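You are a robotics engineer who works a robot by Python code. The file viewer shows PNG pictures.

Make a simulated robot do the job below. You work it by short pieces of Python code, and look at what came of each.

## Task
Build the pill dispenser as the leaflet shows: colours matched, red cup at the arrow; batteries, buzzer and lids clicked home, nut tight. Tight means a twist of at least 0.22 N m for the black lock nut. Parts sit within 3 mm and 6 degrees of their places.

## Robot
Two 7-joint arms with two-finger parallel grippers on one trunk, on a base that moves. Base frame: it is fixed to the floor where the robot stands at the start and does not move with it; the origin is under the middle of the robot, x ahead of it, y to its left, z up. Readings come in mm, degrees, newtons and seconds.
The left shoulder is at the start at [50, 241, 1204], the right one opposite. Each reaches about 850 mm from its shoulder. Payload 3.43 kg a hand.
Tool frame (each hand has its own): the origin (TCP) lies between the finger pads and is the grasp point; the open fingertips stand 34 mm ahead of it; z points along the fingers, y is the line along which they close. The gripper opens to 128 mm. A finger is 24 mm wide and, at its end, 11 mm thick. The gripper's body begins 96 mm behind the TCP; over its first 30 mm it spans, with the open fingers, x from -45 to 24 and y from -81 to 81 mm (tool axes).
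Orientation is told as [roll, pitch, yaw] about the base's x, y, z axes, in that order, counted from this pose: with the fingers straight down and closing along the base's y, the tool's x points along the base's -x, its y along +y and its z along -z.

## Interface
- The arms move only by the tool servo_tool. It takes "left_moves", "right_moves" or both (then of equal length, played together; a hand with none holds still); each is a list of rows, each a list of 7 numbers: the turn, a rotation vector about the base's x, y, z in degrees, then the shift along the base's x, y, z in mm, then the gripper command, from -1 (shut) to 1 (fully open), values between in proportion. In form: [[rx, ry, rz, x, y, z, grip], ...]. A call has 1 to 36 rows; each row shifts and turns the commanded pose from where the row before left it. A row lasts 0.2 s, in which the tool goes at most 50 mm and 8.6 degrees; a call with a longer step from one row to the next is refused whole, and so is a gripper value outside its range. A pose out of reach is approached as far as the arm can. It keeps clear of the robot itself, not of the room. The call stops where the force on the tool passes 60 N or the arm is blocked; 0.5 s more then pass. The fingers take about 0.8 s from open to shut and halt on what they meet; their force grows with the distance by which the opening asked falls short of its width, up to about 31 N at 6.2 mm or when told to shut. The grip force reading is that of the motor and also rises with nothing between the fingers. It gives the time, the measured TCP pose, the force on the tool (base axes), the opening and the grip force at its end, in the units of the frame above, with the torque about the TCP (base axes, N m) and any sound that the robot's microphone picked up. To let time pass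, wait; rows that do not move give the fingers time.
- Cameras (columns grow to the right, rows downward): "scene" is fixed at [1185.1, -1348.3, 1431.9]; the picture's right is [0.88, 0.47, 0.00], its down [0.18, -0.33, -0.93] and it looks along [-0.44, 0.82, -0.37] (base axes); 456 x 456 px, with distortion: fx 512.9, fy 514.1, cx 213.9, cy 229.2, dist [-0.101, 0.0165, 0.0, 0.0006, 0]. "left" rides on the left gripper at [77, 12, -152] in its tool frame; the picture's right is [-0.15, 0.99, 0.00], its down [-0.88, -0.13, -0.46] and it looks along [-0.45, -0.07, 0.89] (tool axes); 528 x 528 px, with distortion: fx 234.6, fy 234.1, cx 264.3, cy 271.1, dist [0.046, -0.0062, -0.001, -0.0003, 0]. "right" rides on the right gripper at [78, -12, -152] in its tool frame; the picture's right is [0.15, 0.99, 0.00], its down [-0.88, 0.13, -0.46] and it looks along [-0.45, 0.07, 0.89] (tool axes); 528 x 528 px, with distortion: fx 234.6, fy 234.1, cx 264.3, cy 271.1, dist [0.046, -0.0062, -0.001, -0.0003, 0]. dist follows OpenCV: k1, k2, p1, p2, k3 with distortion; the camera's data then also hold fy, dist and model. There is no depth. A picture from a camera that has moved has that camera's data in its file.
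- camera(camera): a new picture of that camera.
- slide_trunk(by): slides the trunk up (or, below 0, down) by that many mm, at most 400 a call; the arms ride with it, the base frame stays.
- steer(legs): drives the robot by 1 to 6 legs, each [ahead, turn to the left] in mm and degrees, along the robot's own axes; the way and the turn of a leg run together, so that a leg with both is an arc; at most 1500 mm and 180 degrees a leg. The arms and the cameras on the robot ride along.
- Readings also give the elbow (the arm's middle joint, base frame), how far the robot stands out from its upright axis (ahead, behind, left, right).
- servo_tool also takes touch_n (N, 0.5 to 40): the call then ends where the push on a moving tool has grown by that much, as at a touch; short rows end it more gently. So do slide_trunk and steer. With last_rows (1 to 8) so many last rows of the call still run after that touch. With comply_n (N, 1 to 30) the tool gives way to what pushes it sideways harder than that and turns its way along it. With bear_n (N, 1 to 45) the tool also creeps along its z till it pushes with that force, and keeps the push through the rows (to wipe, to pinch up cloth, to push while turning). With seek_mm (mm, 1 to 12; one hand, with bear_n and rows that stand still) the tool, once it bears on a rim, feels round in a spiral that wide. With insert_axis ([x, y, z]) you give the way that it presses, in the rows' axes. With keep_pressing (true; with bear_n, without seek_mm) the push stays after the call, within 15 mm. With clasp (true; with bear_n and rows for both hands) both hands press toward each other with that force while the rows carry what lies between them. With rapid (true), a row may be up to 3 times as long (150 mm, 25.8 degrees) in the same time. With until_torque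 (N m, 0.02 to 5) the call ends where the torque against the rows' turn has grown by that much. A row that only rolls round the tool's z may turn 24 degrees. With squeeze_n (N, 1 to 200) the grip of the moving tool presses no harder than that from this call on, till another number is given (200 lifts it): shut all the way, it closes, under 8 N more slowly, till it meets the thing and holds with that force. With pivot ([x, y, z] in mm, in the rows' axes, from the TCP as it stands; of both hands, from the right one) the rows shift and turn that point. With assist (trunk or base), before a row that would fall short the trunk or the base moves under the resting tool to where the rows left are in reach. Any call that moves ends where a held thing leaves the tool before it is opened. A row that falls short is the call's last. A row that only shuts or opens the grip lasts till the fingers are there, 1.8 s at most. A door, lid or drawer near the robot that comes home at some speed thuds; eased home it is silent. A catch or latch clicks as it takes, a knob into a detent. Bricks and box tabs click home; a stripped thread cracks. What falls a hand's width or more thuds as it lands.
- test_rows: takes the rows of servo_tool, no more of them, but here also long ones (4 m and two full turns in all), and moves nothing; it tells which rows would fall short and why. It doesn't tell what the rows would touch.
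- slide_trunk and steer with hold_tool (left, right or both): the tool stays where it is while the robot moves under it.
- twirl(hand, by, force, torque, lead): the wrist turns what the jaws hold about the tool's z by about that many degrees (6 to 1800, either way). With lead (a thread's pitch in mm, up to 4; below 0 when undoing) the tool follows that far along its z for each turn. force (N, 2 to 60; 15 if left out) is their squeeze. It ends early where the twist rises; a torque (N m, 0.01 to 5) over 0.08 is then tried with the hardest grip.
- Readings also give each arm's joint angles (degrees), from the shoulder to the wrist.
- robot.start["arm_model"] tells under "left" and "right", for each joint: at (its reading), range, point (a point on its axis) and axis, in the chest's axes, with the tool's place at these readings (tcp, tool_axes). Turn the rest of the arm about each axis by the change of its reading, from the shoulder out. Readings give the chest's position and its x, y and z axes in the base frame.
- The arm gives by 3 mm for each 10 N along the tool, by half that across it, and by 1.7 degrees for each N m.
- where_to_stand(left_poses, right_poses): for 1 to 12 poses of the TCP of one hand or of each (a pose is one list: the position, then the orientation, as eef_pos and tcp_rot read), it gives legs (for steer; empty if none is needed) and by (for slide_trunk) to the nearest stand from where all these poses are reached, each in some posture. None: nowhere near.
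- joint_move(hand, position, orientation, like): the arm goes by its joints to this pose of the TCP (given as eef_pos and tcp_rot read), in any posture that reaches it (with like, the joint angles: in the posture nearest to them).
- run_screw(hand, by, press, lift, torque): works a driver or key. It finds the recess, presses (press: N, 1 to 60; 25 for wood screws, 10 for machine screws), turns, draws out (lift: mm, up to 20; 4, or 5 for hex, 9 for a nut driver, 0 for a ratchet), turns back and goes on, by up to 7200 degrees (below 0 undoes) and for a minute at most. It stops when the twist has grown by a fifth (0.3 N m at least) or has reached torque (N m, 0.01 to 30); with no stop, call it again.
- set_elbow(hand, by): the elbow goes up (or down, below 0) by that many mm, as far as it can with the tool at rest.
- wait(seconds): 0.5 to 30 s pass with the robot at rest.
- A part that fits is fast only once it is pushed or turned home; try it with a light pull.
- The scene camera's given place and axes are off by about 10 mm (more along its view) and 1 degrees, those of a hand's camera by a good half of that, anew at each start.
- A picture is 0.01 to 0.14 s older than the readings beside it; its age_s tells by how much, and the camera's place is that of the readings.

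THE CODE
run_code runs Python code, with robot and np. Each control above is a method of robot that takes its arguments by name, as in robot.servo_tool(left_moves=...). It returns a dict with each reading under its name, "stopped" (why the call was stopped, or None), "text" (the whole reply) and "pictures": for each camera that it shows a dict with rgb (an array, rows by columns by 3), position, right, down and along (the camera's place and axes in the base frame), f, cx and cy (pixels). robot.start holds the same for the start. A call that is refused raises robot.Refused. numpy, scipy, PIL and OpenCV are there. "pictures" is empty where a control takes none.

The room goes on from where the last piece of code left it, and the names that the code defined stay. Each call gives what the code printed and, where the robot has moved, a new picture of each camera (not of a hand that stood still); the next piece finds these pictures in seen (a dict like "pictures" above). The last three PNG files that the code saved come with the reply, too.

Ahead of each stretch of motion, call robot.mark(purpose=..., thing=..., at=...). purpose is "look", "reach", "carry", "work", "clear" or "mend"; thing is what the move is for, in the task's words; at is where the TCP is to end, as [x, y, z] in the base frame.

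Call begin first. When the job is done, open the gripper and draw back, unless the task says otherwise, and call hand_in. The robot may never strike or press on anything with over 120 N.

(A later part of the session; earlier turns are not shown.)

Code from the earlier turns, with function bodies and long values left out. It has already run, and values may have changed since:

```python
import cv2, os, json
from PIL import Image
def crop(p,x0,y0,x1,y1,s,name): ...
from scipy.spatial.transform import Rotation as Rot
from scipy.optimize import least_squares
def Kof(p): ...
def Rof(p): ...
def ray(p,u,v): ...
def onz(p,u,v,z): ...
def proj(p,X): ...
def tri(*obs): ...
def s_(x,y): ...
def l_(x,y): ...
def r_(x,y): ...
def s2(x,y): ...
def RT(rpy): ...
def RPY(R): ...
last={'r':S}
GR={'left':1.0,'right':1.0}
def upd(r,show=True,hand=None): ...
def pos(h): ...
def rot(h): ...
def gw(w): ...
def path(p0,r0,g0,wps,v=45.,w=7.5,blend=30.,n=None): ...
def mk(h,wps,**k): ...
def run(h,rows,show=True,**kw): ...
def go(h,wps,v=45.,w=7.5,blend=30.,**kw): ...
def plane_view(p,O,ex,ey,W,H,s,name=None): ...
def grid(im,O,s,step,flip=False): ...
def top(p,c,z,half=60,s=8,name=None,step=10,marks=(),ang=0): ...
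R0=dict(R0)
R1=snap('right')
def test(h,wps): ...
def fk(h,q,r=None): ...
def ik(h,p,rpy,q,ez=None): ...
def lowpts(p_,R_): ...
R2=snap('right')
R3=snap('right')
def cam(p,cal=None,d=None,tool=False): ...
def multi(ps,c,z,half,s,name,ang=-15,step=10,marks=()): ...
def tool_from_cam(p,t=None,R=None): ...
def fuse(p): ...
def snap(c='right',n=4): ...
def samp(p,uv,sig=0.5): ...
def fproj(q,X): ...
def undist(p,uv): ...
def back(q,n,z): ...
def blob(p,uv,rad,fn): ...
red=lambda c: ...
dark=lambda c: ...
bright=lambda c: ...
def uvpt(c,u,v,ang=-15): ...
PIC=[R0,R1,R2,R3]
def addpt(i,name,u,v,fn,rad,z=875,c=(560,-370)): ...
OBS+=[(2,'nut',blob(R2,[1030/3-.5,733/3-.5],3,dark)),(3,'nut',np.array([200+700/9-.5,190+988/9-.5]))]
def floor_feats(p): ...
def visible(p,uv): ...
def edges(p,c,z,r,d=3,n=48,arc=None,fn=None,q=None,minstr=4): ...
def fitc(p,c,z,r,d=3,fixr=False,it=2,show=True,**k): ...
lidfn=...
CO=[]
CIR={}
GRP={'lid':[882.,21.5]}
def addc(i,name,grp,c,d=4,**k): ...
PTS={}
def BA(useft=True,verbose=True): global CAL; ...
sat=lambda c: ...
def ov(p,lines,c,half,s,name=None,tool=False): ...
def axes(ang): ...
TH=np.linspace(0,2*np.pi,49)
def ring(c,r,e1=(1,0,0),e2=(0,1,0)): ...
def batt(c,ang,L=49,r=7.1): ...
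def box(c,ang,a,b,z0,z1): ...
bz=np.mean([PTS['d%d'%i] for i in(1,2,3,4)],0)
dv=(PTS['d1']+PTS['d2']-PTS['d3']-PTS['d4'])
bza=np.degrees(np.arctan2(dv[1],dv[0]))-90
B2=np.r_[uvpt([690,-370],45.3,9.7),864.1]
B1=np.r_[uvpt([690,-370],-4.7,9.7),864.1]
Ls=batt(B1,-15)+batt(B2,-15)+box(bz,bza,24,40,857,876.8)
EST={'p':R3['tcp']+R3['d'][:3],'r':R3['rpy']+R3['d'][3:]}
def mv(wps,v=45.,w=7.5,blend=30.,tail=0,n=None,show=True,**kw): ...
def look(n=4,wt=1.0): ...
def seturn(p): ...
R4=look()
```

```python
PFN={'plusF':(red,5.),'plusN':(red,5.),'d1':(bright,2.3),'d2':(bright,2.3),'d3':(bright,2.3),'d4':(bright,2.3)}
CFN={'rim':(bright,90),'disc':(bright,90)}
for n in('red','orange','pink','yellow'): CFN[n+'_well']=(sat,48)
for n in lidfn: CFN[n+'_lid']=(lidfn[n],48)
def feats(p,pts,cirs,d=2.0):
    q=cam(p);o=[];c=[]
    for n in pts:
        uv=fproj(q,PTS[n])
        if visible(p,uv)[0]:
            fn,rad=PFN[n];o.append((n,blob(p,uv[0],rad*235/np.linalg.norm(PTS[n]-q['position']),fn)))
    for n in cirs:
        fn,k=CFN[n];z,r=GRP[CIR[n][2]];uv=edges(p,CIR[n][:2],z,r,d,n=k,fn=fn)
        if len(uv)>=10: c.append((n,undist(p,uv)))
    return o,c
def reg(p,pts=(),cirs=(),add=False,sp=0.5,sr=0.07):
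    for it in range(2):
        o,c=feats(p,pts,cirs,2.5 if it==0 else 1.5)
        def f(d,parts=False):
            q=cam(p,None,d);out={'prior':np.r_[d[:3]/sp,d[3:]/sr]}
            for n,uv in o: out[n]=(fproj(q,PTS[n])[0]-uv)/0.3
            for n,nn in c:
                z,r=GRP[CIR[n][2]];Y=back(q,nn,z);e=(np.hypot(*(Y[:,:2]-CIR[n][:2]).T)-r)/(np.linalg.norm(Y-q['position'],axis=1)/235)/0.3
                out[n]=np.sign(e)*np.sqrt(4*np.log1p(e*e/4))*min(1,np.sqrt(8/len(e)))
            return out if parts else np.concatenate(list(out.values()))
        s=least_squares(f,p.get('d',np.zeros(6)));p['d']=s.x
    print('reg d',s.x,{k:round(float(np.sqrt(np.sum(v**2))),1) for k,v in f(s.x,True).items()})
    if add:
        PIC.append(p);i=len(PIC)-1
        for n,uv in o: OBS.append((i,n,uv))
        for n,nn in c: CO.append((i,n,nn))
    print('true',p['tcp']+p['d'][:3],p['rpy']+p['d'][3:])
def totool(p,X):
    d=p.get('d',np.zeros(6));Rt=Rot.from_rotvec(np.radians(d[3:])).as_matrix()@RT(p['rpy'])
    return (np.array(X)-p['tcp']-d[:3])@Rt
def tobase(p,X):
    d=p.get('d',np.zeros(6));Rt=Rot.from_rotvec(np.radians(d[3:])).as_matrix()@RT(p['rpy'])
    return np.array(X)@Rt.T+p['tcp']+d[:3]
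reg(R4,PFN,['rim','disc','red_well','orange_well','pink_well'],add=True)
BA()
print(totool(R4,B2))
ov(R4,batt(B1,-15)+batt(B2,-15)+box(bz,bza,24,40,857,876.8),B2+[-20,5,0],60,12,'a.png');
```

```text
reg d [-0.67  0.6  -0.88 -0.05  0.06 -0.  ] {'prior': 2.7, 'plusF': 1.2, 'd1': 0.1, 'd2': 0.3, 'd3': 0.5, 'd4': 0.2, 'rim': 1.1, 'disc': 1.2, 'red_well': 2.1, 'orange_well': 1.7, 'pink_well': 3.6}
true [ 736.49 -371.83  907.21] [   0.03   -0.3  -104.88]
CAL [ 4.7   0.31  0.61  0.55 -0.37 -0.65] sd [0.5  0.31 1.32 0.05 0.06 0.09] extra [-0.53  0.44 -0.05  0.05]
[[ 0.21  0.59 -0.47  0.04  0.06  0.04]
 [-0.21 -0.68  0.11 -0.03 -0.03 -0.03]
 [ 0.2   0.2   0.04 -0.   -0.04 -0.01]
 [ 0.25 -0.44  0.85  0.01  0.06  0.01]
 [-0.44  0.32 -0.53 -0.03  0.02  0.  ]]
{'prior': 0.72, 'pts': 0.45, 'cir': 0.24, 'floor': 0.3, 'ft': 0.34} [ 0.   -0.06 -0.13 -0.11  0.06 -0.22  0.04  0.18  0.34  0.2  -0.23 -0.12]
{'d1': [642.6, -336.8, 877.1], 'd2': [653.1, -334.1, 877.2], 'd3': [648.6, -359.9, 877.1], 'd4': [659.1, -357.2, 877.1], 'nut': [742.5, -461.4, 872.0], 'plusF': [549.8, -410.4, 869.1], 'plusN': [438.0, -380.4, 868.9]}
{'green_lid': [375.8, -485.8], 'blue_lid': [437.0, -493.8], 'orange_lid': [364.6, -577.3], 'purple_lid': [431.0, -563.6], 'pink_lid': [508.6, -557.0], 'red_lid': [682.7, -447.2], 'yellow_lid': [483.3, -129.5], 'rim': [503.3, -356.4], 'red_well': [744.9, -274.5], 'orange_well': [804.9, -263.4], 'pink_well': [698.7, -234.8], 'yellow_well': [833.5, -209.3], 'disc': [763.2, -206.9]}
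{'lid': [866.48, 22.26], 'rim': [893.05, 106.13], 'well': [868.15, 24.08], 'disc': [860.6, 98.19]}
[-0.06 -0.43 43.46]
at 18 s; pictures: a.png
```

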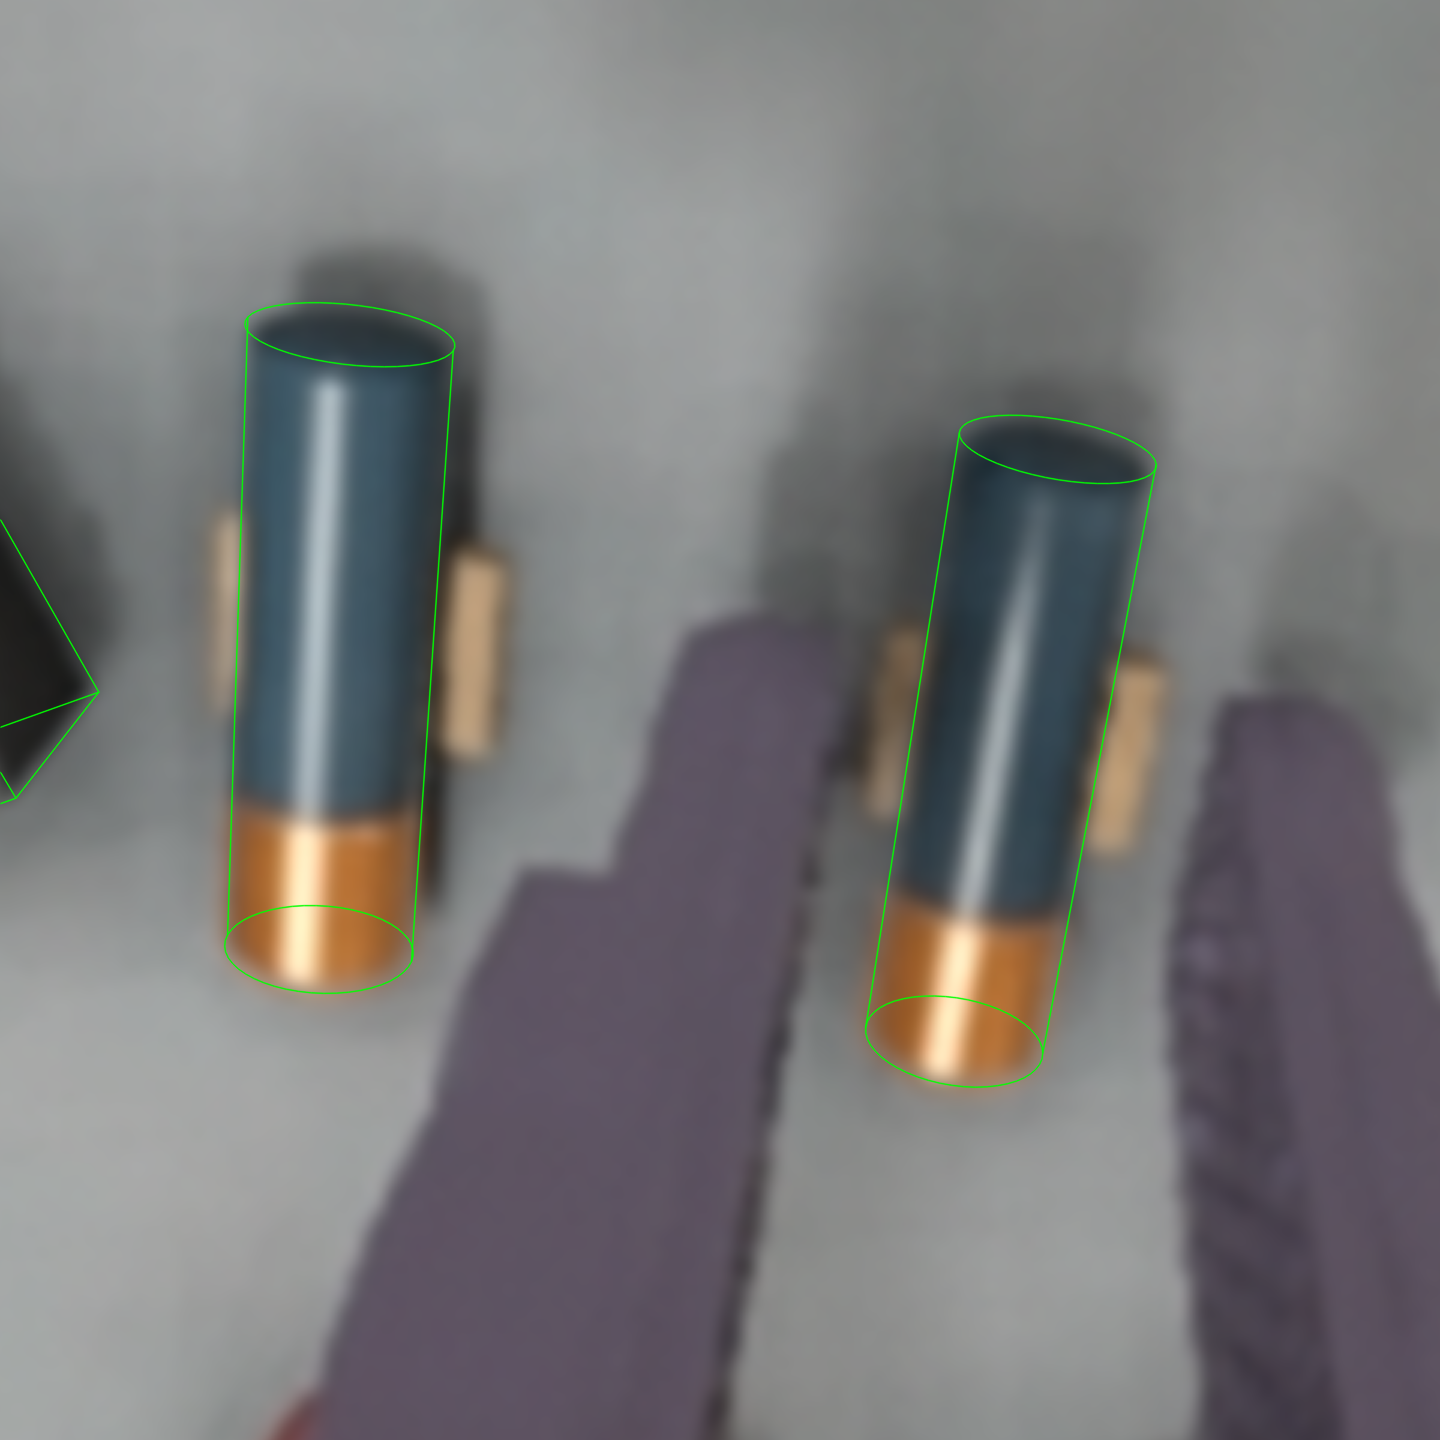

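```python
B2[:2]+=[0.25,-0.35];B1[:2]+=[0.25,-0.35];BC=np.array(CIR['rim'][:2])
U,V,W=axes(-15)
seturn(R4)
def grip(g,n=1,**kw):
    return run('right',[[0.]*6+[g]]*n,**kw)
t=B2-0.3*V;t[2]=895.0
mv([(t,[0,0,-105],None)],v=10,tail=1)
grip(-1)
R5=look();reg(R5,PFN,['rim','disc','red_well','orange_well','pink_well'])
print(totool(R5,B2))
ov(R5,batt(B1,-15)+batt(B2,-15),B2+[-20,5,0],60,10,'a.png');
```

```text
right pos [736.1, -373.7, 893.0] rot [-0.2, 0.0, -105.3] F [0.3, -0.4, -0.3] T [0.0, -0.02, 0.01] w 25.9 gf 0.0
t 18.8 stopped: None | right joints allow a turn about the tool's z of: [240.0, -100.0] / stops so far: 1
right pos [736.9, -373.0, 893.0] rot [0.1, 0.1, -105.3] F [1.7, -1.4, 0.6] T [-0.05, -0.05, 0.12] w 20.9 gf 30.6
t 19.6 stopped: None | right joints allow a turn about the tool's z of: [240.0, -100.0] / stops so far: 1
fused [ 736.87 -373.39  892.86] [   0.08    0.09 -105.24] minus aim [ 0.43 -0.39 -2.14] [ 0.08  0.09 -0.24] | read-cam [0.06 0.77 0.28]
reg d [-0.36 -0.29  0.75  0.01  0.01 -0.01] {'prior': 1.8, 'plusF': 0.3, 'd1': 0.2, 'd2': 0.1, 'd3': 0.3, 'd4': 0.5, 'rim': 0.9, 'disc': 1.0, 'red_well': 2.0, 'orange_well': 1.2, 'pink_well': 4.1}
true [ 736.51 -373.68  893.61] [   0.09    0.1  -105.25]
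[ 0.89 -0.29 29.51]
at 20 s; pictures: scene, right, a.png
```

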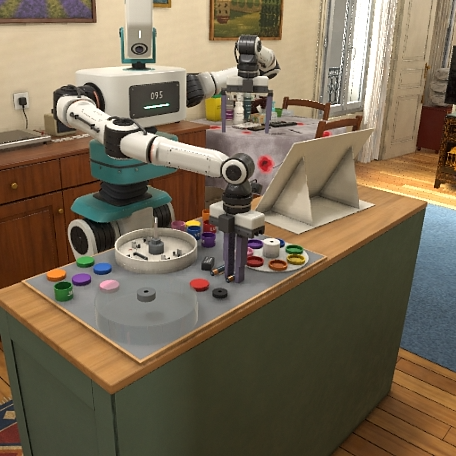

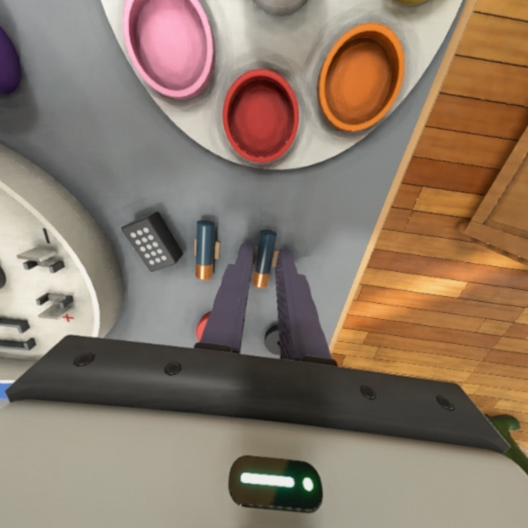

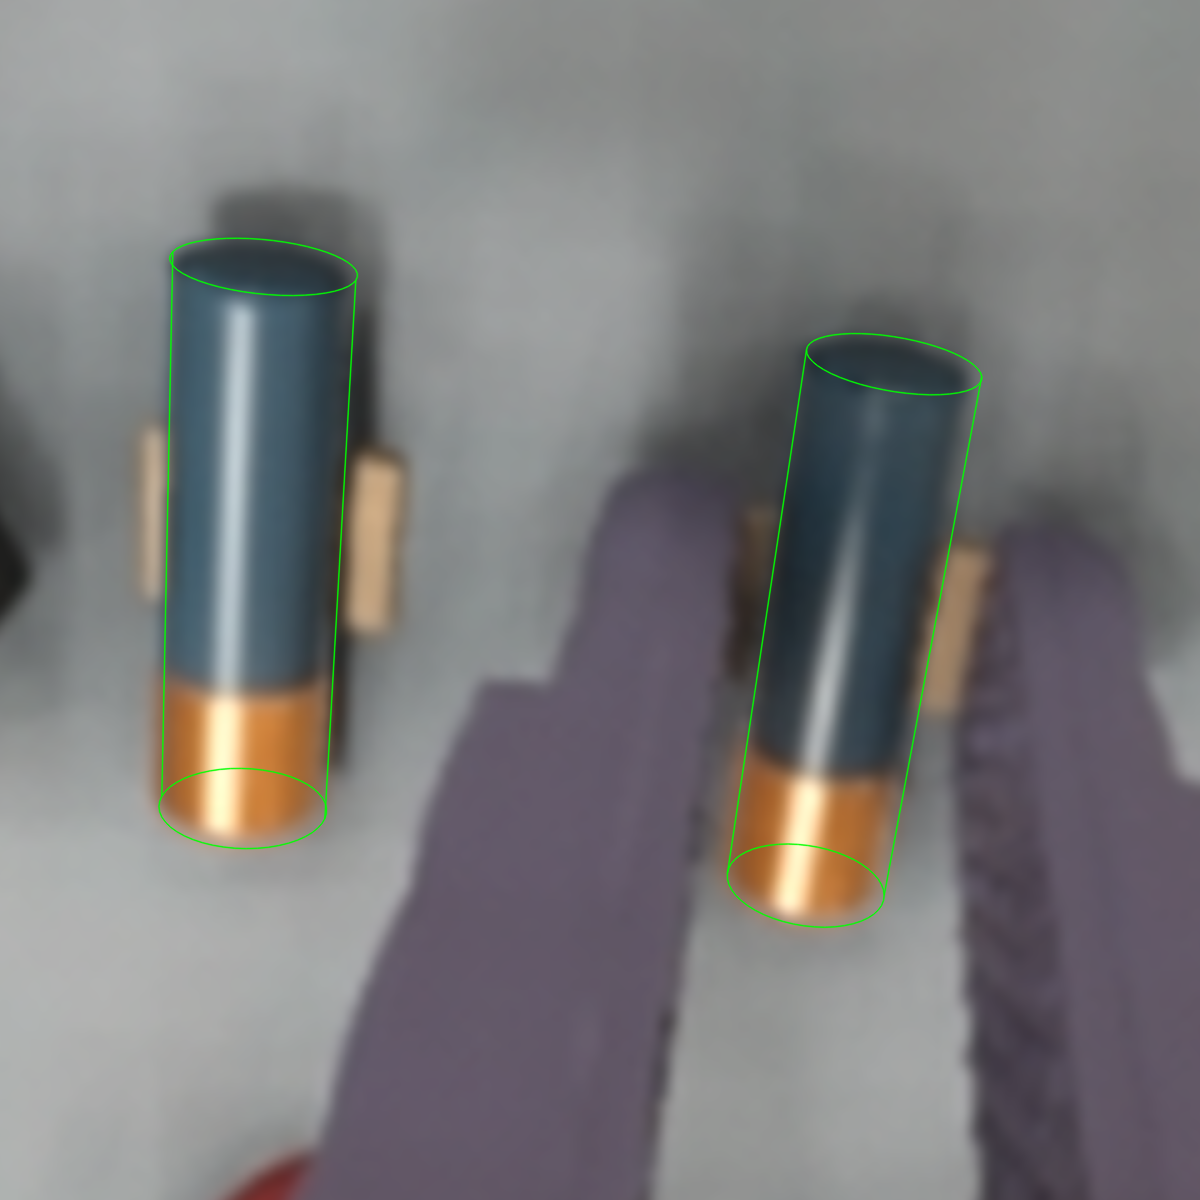

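```python
EST['p']=np.array([736.6,-373.6,893.4]);EST['r']=np.array([0.07,0.1,-105.28])   # the commanded pose, as the settled readings show it
robot.mark(purpose='mend',thing='battery',at=[736.5,-372.9,895.6])
t=B2-0.2*V;t[2]=895.6
rows=[[0.]*6+[gw(25)]]+path(EST['p'],EST['r'],gw(25),[(t,[0,0,-105],None)],n=1)+[[0.]*6+[gw(25)]]+[[0.]*6+[-1.]]
run('right',rows);EST['p']=t.copy();EST['r']=np.array([0,0,-105.])
R5=look();reg(R5,PFN,['rim','disc','red_well','orange_well','pink_well'])
print(totool(R5,B2))
ov(R5,batt(B1,-15)+batt(B2,-15),B2+[-20,5,0],60,10,'a.png');
```

```text
right pos [736.3, -372.4, 894.6] rot [0.1, 0.1, -105.3] F [0.5, 0.1, 0.0] T [0.02, -0.02, 0.01] w 12.7 gf 31.3
t 21.6 stopped: None | right joints allow a turn about the tool's z of: [240.0, -100.0] / stops so far: 1
fused [ 736.58 -373.16  895.16] [   0.17    0.06 -105.23] minus aim [ 0.12 -0.26 -0.44] [ 0.17  0.06 -0.23] | read-cam [-0.57  1.52 -1.12]
reg d [-0.58  0.76  0.39  0.02  0.03  0.05] {'prior': 2.2, 'plusF': 0.3, 'd1': 0.2, 'd2': 0.2, 'd3': 0.1, 'd4': 0.4, 'rim': 1.4, 'disc': 0.9, 'red_well': 1.9, 'orange_well': 1.4, 'pink_well': 3.4}
true [ 736.01 -372.4   895.55] [   0.18    0.09 -105.18]
[-0.2   0.5  31.45]
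at 22 s; pictures: scene, right, a.png
```

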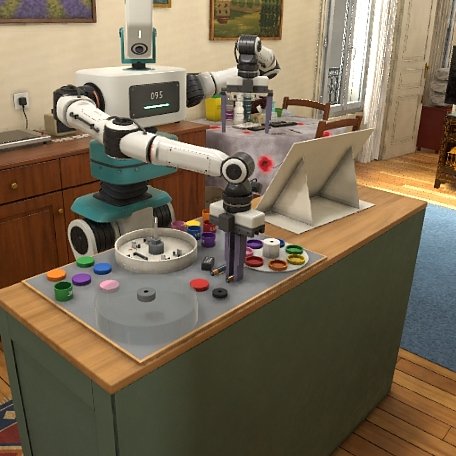

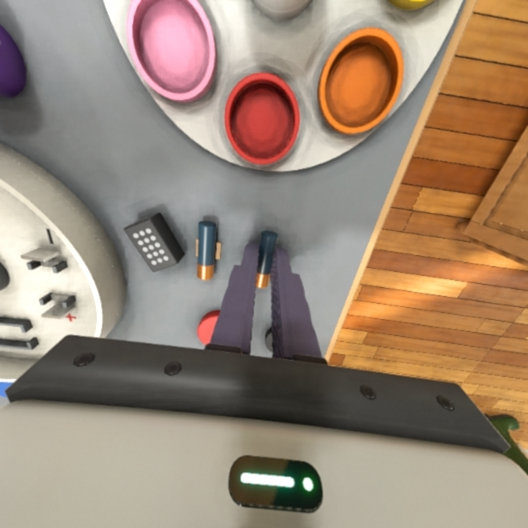

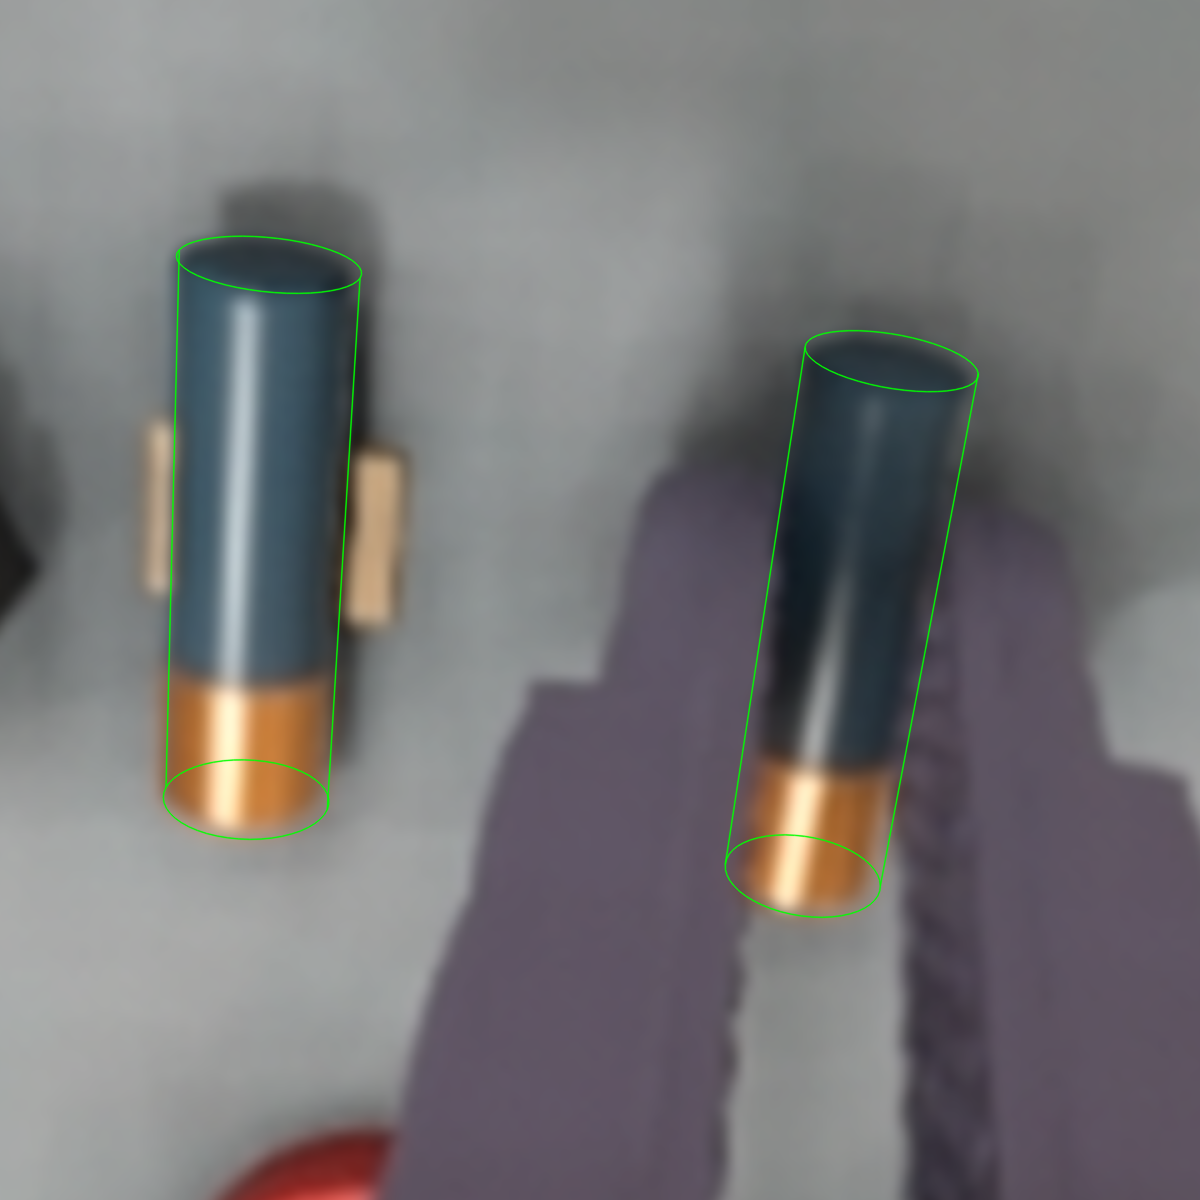

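```python
HF=np.r_[BC,0]+57.9*U;HN=np.r_[BC,0]-57.9*U
def at(c,z): return np.array([c[0],c[1],z],float)
robot.mark(purpose='carry',thing='battery',at=at(HF,910).tolist())
mv([(at(EST['p'],965),None,None),(at(HF,965),[0,0,-104.8],None),(at(HF,929),None,None)],v=35,tail=2)
R6=look();reg(R6,['plusF','plusN','d1','d2','d3','d4'],['rim','disc','pink_well','red_well','pink_lid','green_lid','blue_lid','red_lid'],add=True)
def holder(c,zt=879.,zp=886.):
    L=[]
    for sv in(-1,1):
        for su in(-1,1): L+=box(c+U*su*9+V*sv*16.5,-15,3,7,869,zt)
        L+=box(c+V*sv*27,-15,18,3,869,zp)
    return L
ov(R6,[],at(HF,885),50,14,'a.png');
ov(R6,holder(HF)+batt(tobase(R6,[0,0,31.45]),R6['rpy'][2]+90),at(HF,885),50,14,'b.png');
crop(R6,0,0,528,380,3,'c.png')
```

```text
right pos [558.1, -371.6, 927.6] rot [0.1, -0.1, -104.7] F [0.1, -0.6, -0.1] T [0.02, 0.0, 0.01] w 12.7 gf 30.8
t 24.2 stopped: None | right joints allow a turn about the tool's z of: [210.0, -130.0] / stops so far: 1
fused [ 557.31 -372.68  928.52] [   0.09   -0.13 -104.69] minus aim [-1.88 -1.3  -0.48] [ 0.09 -0.13  0.11] | read-cam [ 1.57  2.15 -1.83]
reg d [ 0.43  0.72 -0.46  0.02  0.12  0.07] {'prior': 2.7, 'plusN': 1.2, 'd1': 1.1, 'd2': 1.1, 'd3': 0.9, 'd4': 1.4, 'rim': 2.9, 'disc': 1.1, 'pink_well': 4.2, 'red_well': 3.7, 'green_lid': 1.9, 'red_lid': 1.5}
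true [ 557.75 -371.96  928.05] [   0.11   -0.01 -104.62]
at 24 s; pictures: scene, right, a.png, b.png, c.png
```

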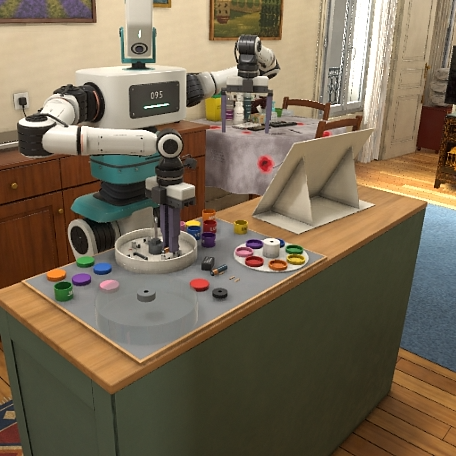

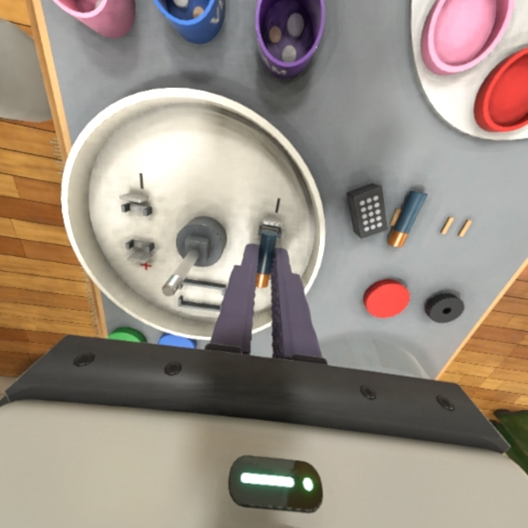

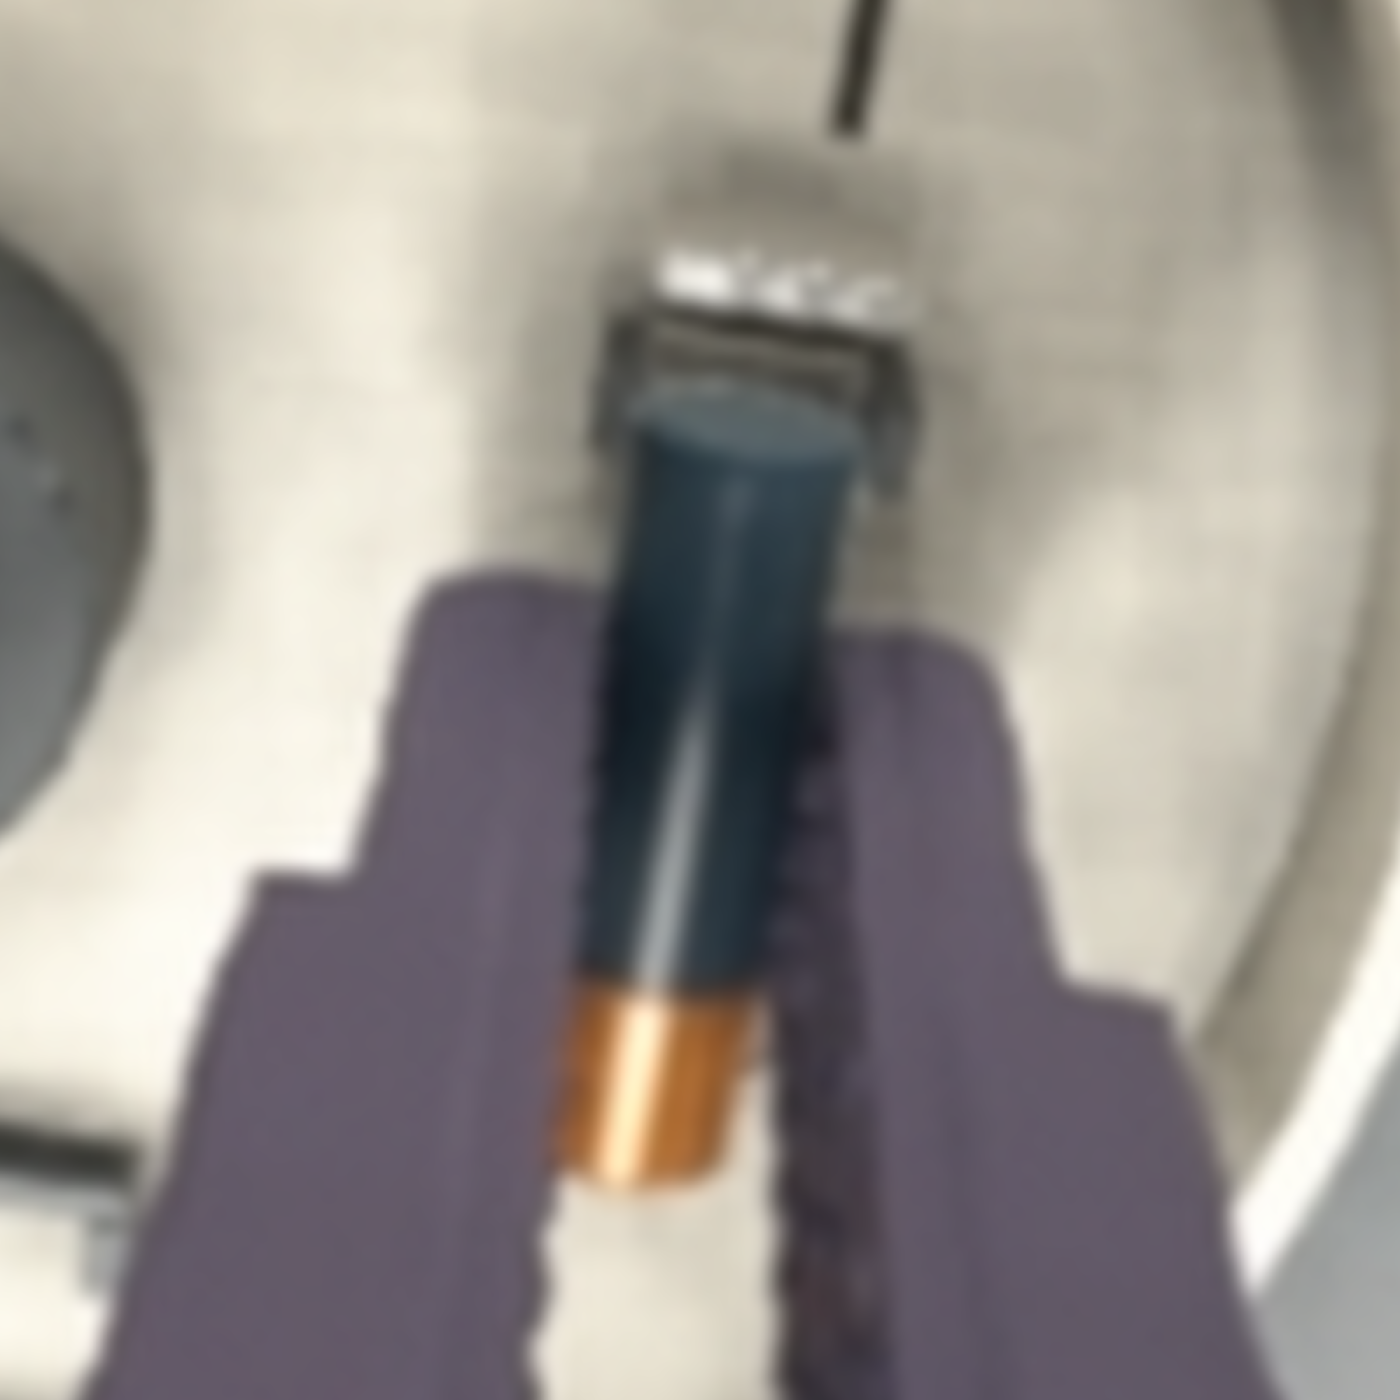

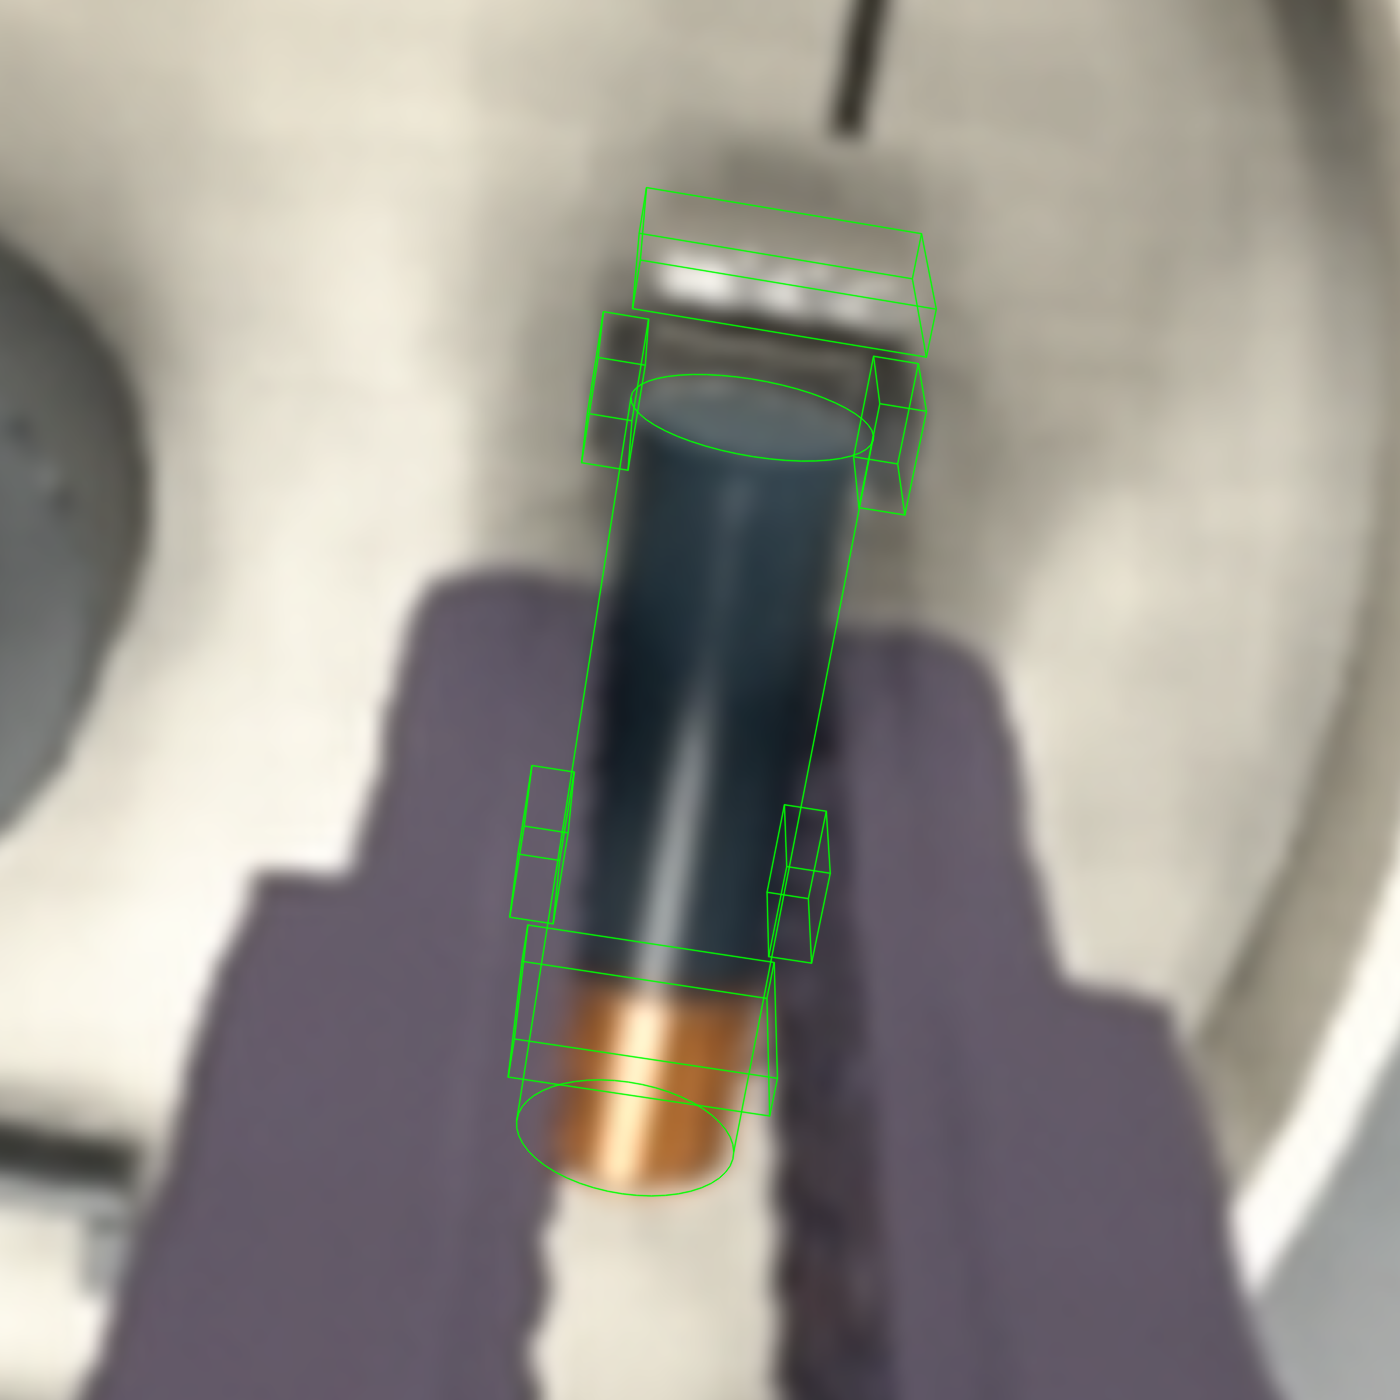

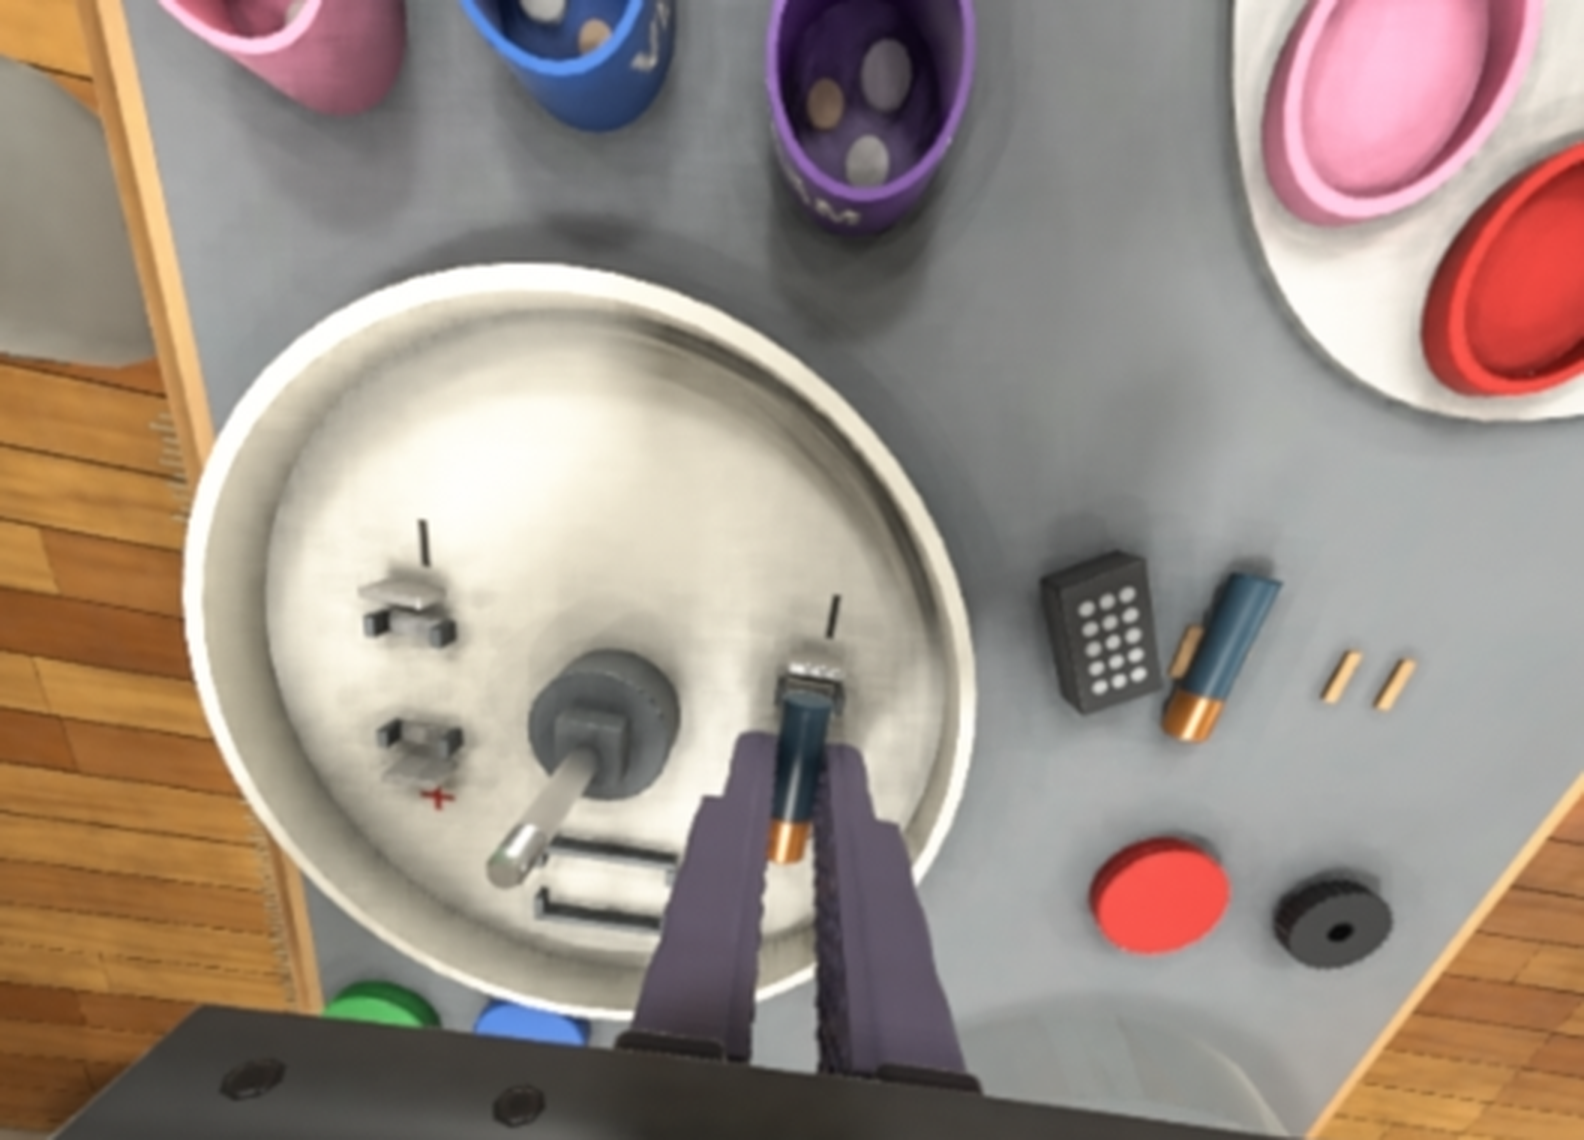

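```python
BA();BC=np.array(CIR['rim'][:2]);HF=np.r_[BC,0]+57.9*U;HN=np.r_[BC,0]-57.9*U
d=PTS['plusF']-PTS['plusN'];print('base yaw',np.degrees(np.arctan2(d[1],d[0])),np.linalg.norm(d), 'plus mid',((PTS['plusF']+PTS['plusN'])[:2]/2-BC)@np.array([U[:2],V[:2]]).T)
seturn(R6);print(EST)
mv([(at(HF,926),[0,0,-105],None)],n=2,tail=2)
REGB=(['plusF','plusN','d1','d2','d3','d4'],['rim','disc','pink_well','red_well','green_lid','red_lid'])
R7=look();reg(R7,*REGB)
print('battery minus holder (u,v,z)',(tobase(R7,[0,0,31.45])-HF)@np.array([U,V,W]).T)
```

```text
CAL [ 4.82  0.34  0.49  0.58 -0.39 -0.67] sd [0.47 0.3  1.28 0.05 0.06 0.09] extra [-0.52  0.48 -0.01  0.55]
[[ 0.24  0.5  -0.49  0.04  0.08  0.03]
 [-0.22 -0.71  0.19 -0.03 -0.03 -0.04]
 [ 0.18  0.08  0.25 -0.01 -0.06 -0.02]
 [ 0.1  -0.52  0.82 -0.01  0.04 -0.  ]
 [-0.57  0.2  -0.55 -0.02  0.    0.01]
 [ 0.27  0.45 -0.22  0.02  0.06  0.05]]
{'prior': 0.73, 'pts': 0.45, 'cir': 0.26, 'floor': 0.3, 'ft': 0.33} [ 0.07 -0.09 -0.08 -0.14  0.07 -0.16  0.03  0.25  0.34  0.19 -0.17 -0.09]
{'d1': [642.4, -336.9, 877.2], 'd2': [652.9, -334.2, 877.2], 'd3': [648.4, -359.9, 877.2], 'd4': [658.9, -357.3, 877.1], 'nut': [742.4, -461.3, 872.4], 'plusF': [549.7, -410.5, 869.3], 'plusN': [437.7, -380.6, 869.3]}
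{'green_lid': [375.7, -485.9], 'blue_lid': [436.8, -493.9], 'orange_lid': [364.5, -577.4], 'purple_lid': [430.9, -563.6], 'pink_lid': [508.5, -557.1], 'red_lid': [682.6, -447.4], 'yellow_lid': [482.9, -130.0], 'rim': [503.1, -356.6], 'red_well': [744.7, -274.6], 'orange_well': [804.4, -263.5], 'pink_well': [698.7, -235.2], 'yellow_well': [832.9, -209.7], 'disc': [762.9, -207.0]}
{'lid': [866.99, 22.27], 'rim': [893.1, 106.05], 'well': [869.24, 23.98], 'disc': [860.82, 98.14]}
base yaw -14.945380378373006 115.86977653485285 plus mid [  0.98 -40.09]
{'p': array([ 557.59, -372.22,  928.29]), 'r': array([   0.11,   -0.07, -104.64])}
right pos [560.8, -371.8, 926.5] rot [0.0, -0.1, -105.2] F [1.2, -0.1, 0.0] T [-0.01, 0.04, -0.02] w 12.7 gf 30.6
t 25.1 stopped: None | right joints allow a turn about the tool's z of: [210.0, -130.0] / stops so far: 1
fused [ 560.25 -371.5   927.07] [   0.06   -0.05 -105.21] minus aim [1.18 0.07 1.07] [ 0.06 -0.05 -0.21] | read-cam [ 1.1  -0.6  -1.13]
reg d [-0.28  0.14 -0.46 -0.01  0.08  0.06] {'prior': 1.8, 'plusN': 0.7, 'd1': 0.5, 'd2': 0.3, 'd3': 0.2, 'd4': 0.3, 'rim': 1.2, 'disc': 0.7, 'pink_well': 3.2, 'red_well': 1.4, 'green_lid': 1.4, 'red_lid': 1.8}
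true [ 559.97 -371.37  926.61] [   0.05    0.02 -105.15]
battery minus holder (u,v,z) [  0.82   0.39 895.16]
at 25 s; pictures: scene
```

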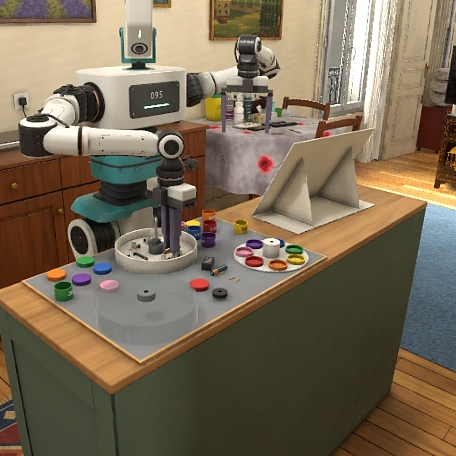

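```python
robot.mark(purpose='work',thing='battery',at=at(HF,909).tolist())
c=-0.6*U-0.3*V
rows=[[0,0,0,c[0],c[1],-0.5,-1]]+[[0,0,0,0,0,-2.,-1]]*10
r=run('right',rows,touch_n=4)
R8=look();reg(R8,*REGB)
print('battery minus holder (u,v,z)',(tobase(R8,[0,0,31.45])-HF)@np.array([U,V,W]).T)
ov(R8,[],at(HF,880),50,10,'a.png');
```

```text
right pos [559.9, -371.7, 916.3] rot [0.1, -0.2, -105.1] F [-0.3, 0.6, -1.3] T [-0.05, -0.01, 0.0] w 12.7 gf 31.3
t 27.2 stopped: stopped in row 8 (right hand): the force on the tool changed by as much as was asked; the commanded pose now lies on the row's line, as far along as the tool got | right joints allow a turn about the tool's z of: [210.0, -130.0] / stops so far: 1 / stopped in row 8 (right hand): the force on the tool changed by as much as was asked; the commanded pose now lies on the row's line, as far along as the tool got
fused [ 559.83 -371.46  916.74] [   0.09   -0.12 -105.04] minus aim [ 0.77  0.12 -9.26] [ 0.09 -0.12 -0.04] | read-cam [ 0.13 -0.49 -0.88]
reg d [-0.54  0.23 -0.41 -0.    0.08 -0.05] {'prior': 2.0, 'plusN': 0.9, 'd1': 0.1, 'd2': 0.0, 'd3': 0.2, 'd4': 0.3, 'rim': 1.1, 'disc': 0.6, 'pink_well': 3.9, 'red_well': 1.7, 'red_lid': 2.0}
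true [ 559.29 -371.22  916.33] [   0.09   -0.04 -105.1 ]
battery minus holder (u,v,z) [  0.13   0.32 884.88]
at 27 s; pictures: scene, right, a.png
```

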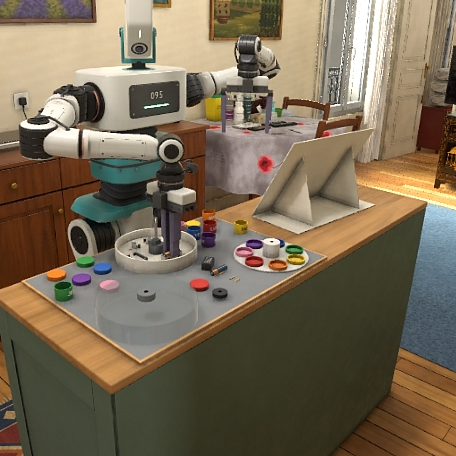

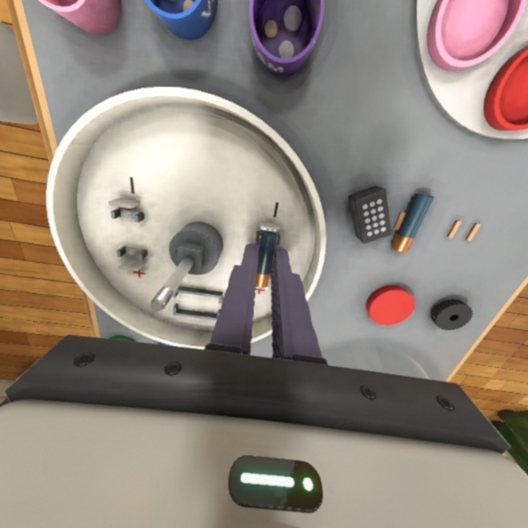

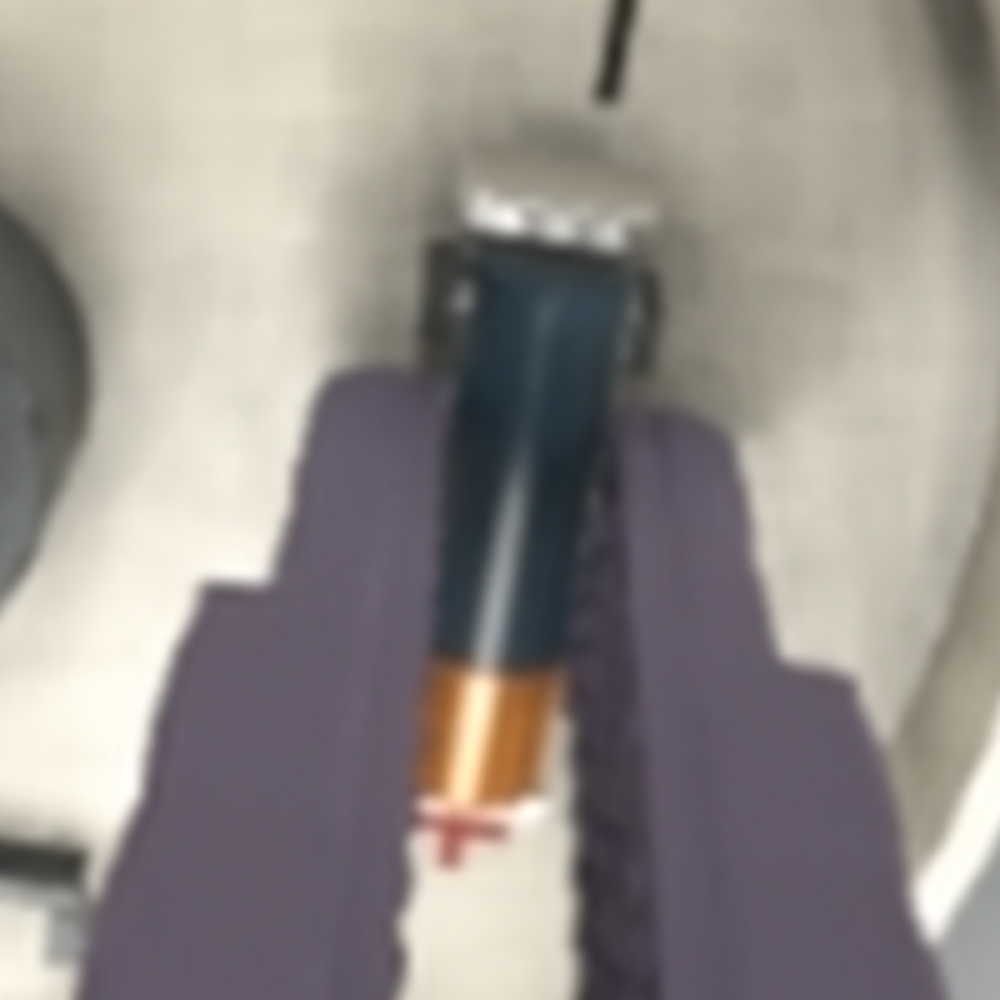

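```python
rows=[[0,0,0,0,0,-1.,-1]]*12
r=run('right',rows,touch_n=20)
R9=look();reg(R9,*REGB)
print('battery minus holder (u,v,z)',(tobase(R9,[0,0,31.45])-HF)@np.array([U,V,W]).T)
def tb(z=31.45,x=0,y=0):
    c=np.array([x,y,z]);return [ring(c+[t,0,0],7.1,(0,1,0),(0,0,1)) for t in(24.5,-24.5)]
Image.fromarray(np.hstack([ov(p,tb(),[0,0,31],40,7,tool=True) for p in (R7,R8,R9)])).save('a.png')
```

```text
right pos [560.2, -371.6, 911.0] rot [0.1, -0.2, -105.2] F [-1.7, -2.8, 12.3] T [-0.1, 0.1, -0.03] w 12.7 gf 31.6
t 29.9 stopped: None | right joints allow a turn about the tool's z of: [210.0, -130.0] / heard: snap / stops so far: 1
fused [ 560.16 -372.13  911.03] [   0.08   -0.12 -105.18] minus aim [  1.09  -0.55 -14.97] [ 0.08 -0.12 -0.18] | read-cam [ 0.09  1.05 -0.06]
reg d [-0.7   0.96  0.2   0.03  0.1  -0.01] {'prior': 2.8, 'plusN': 0.7, 'd1': 0.2, 'd2': 0.4, 'd3': 0.1, 'd4': 0.1, 'rim': 1.4, 'disc': 4.3, 'pink_well': 2.8, 'red_well': 1.7, 'red_lid': 2.0}
true [ 559.45 -371.17  911.23] [   0.12   -0.02 -105.18]
battery minus holder (u,v,z) [  0.25   0.43 879.78]
at 30 s; pictures: scene, right, a.png
```

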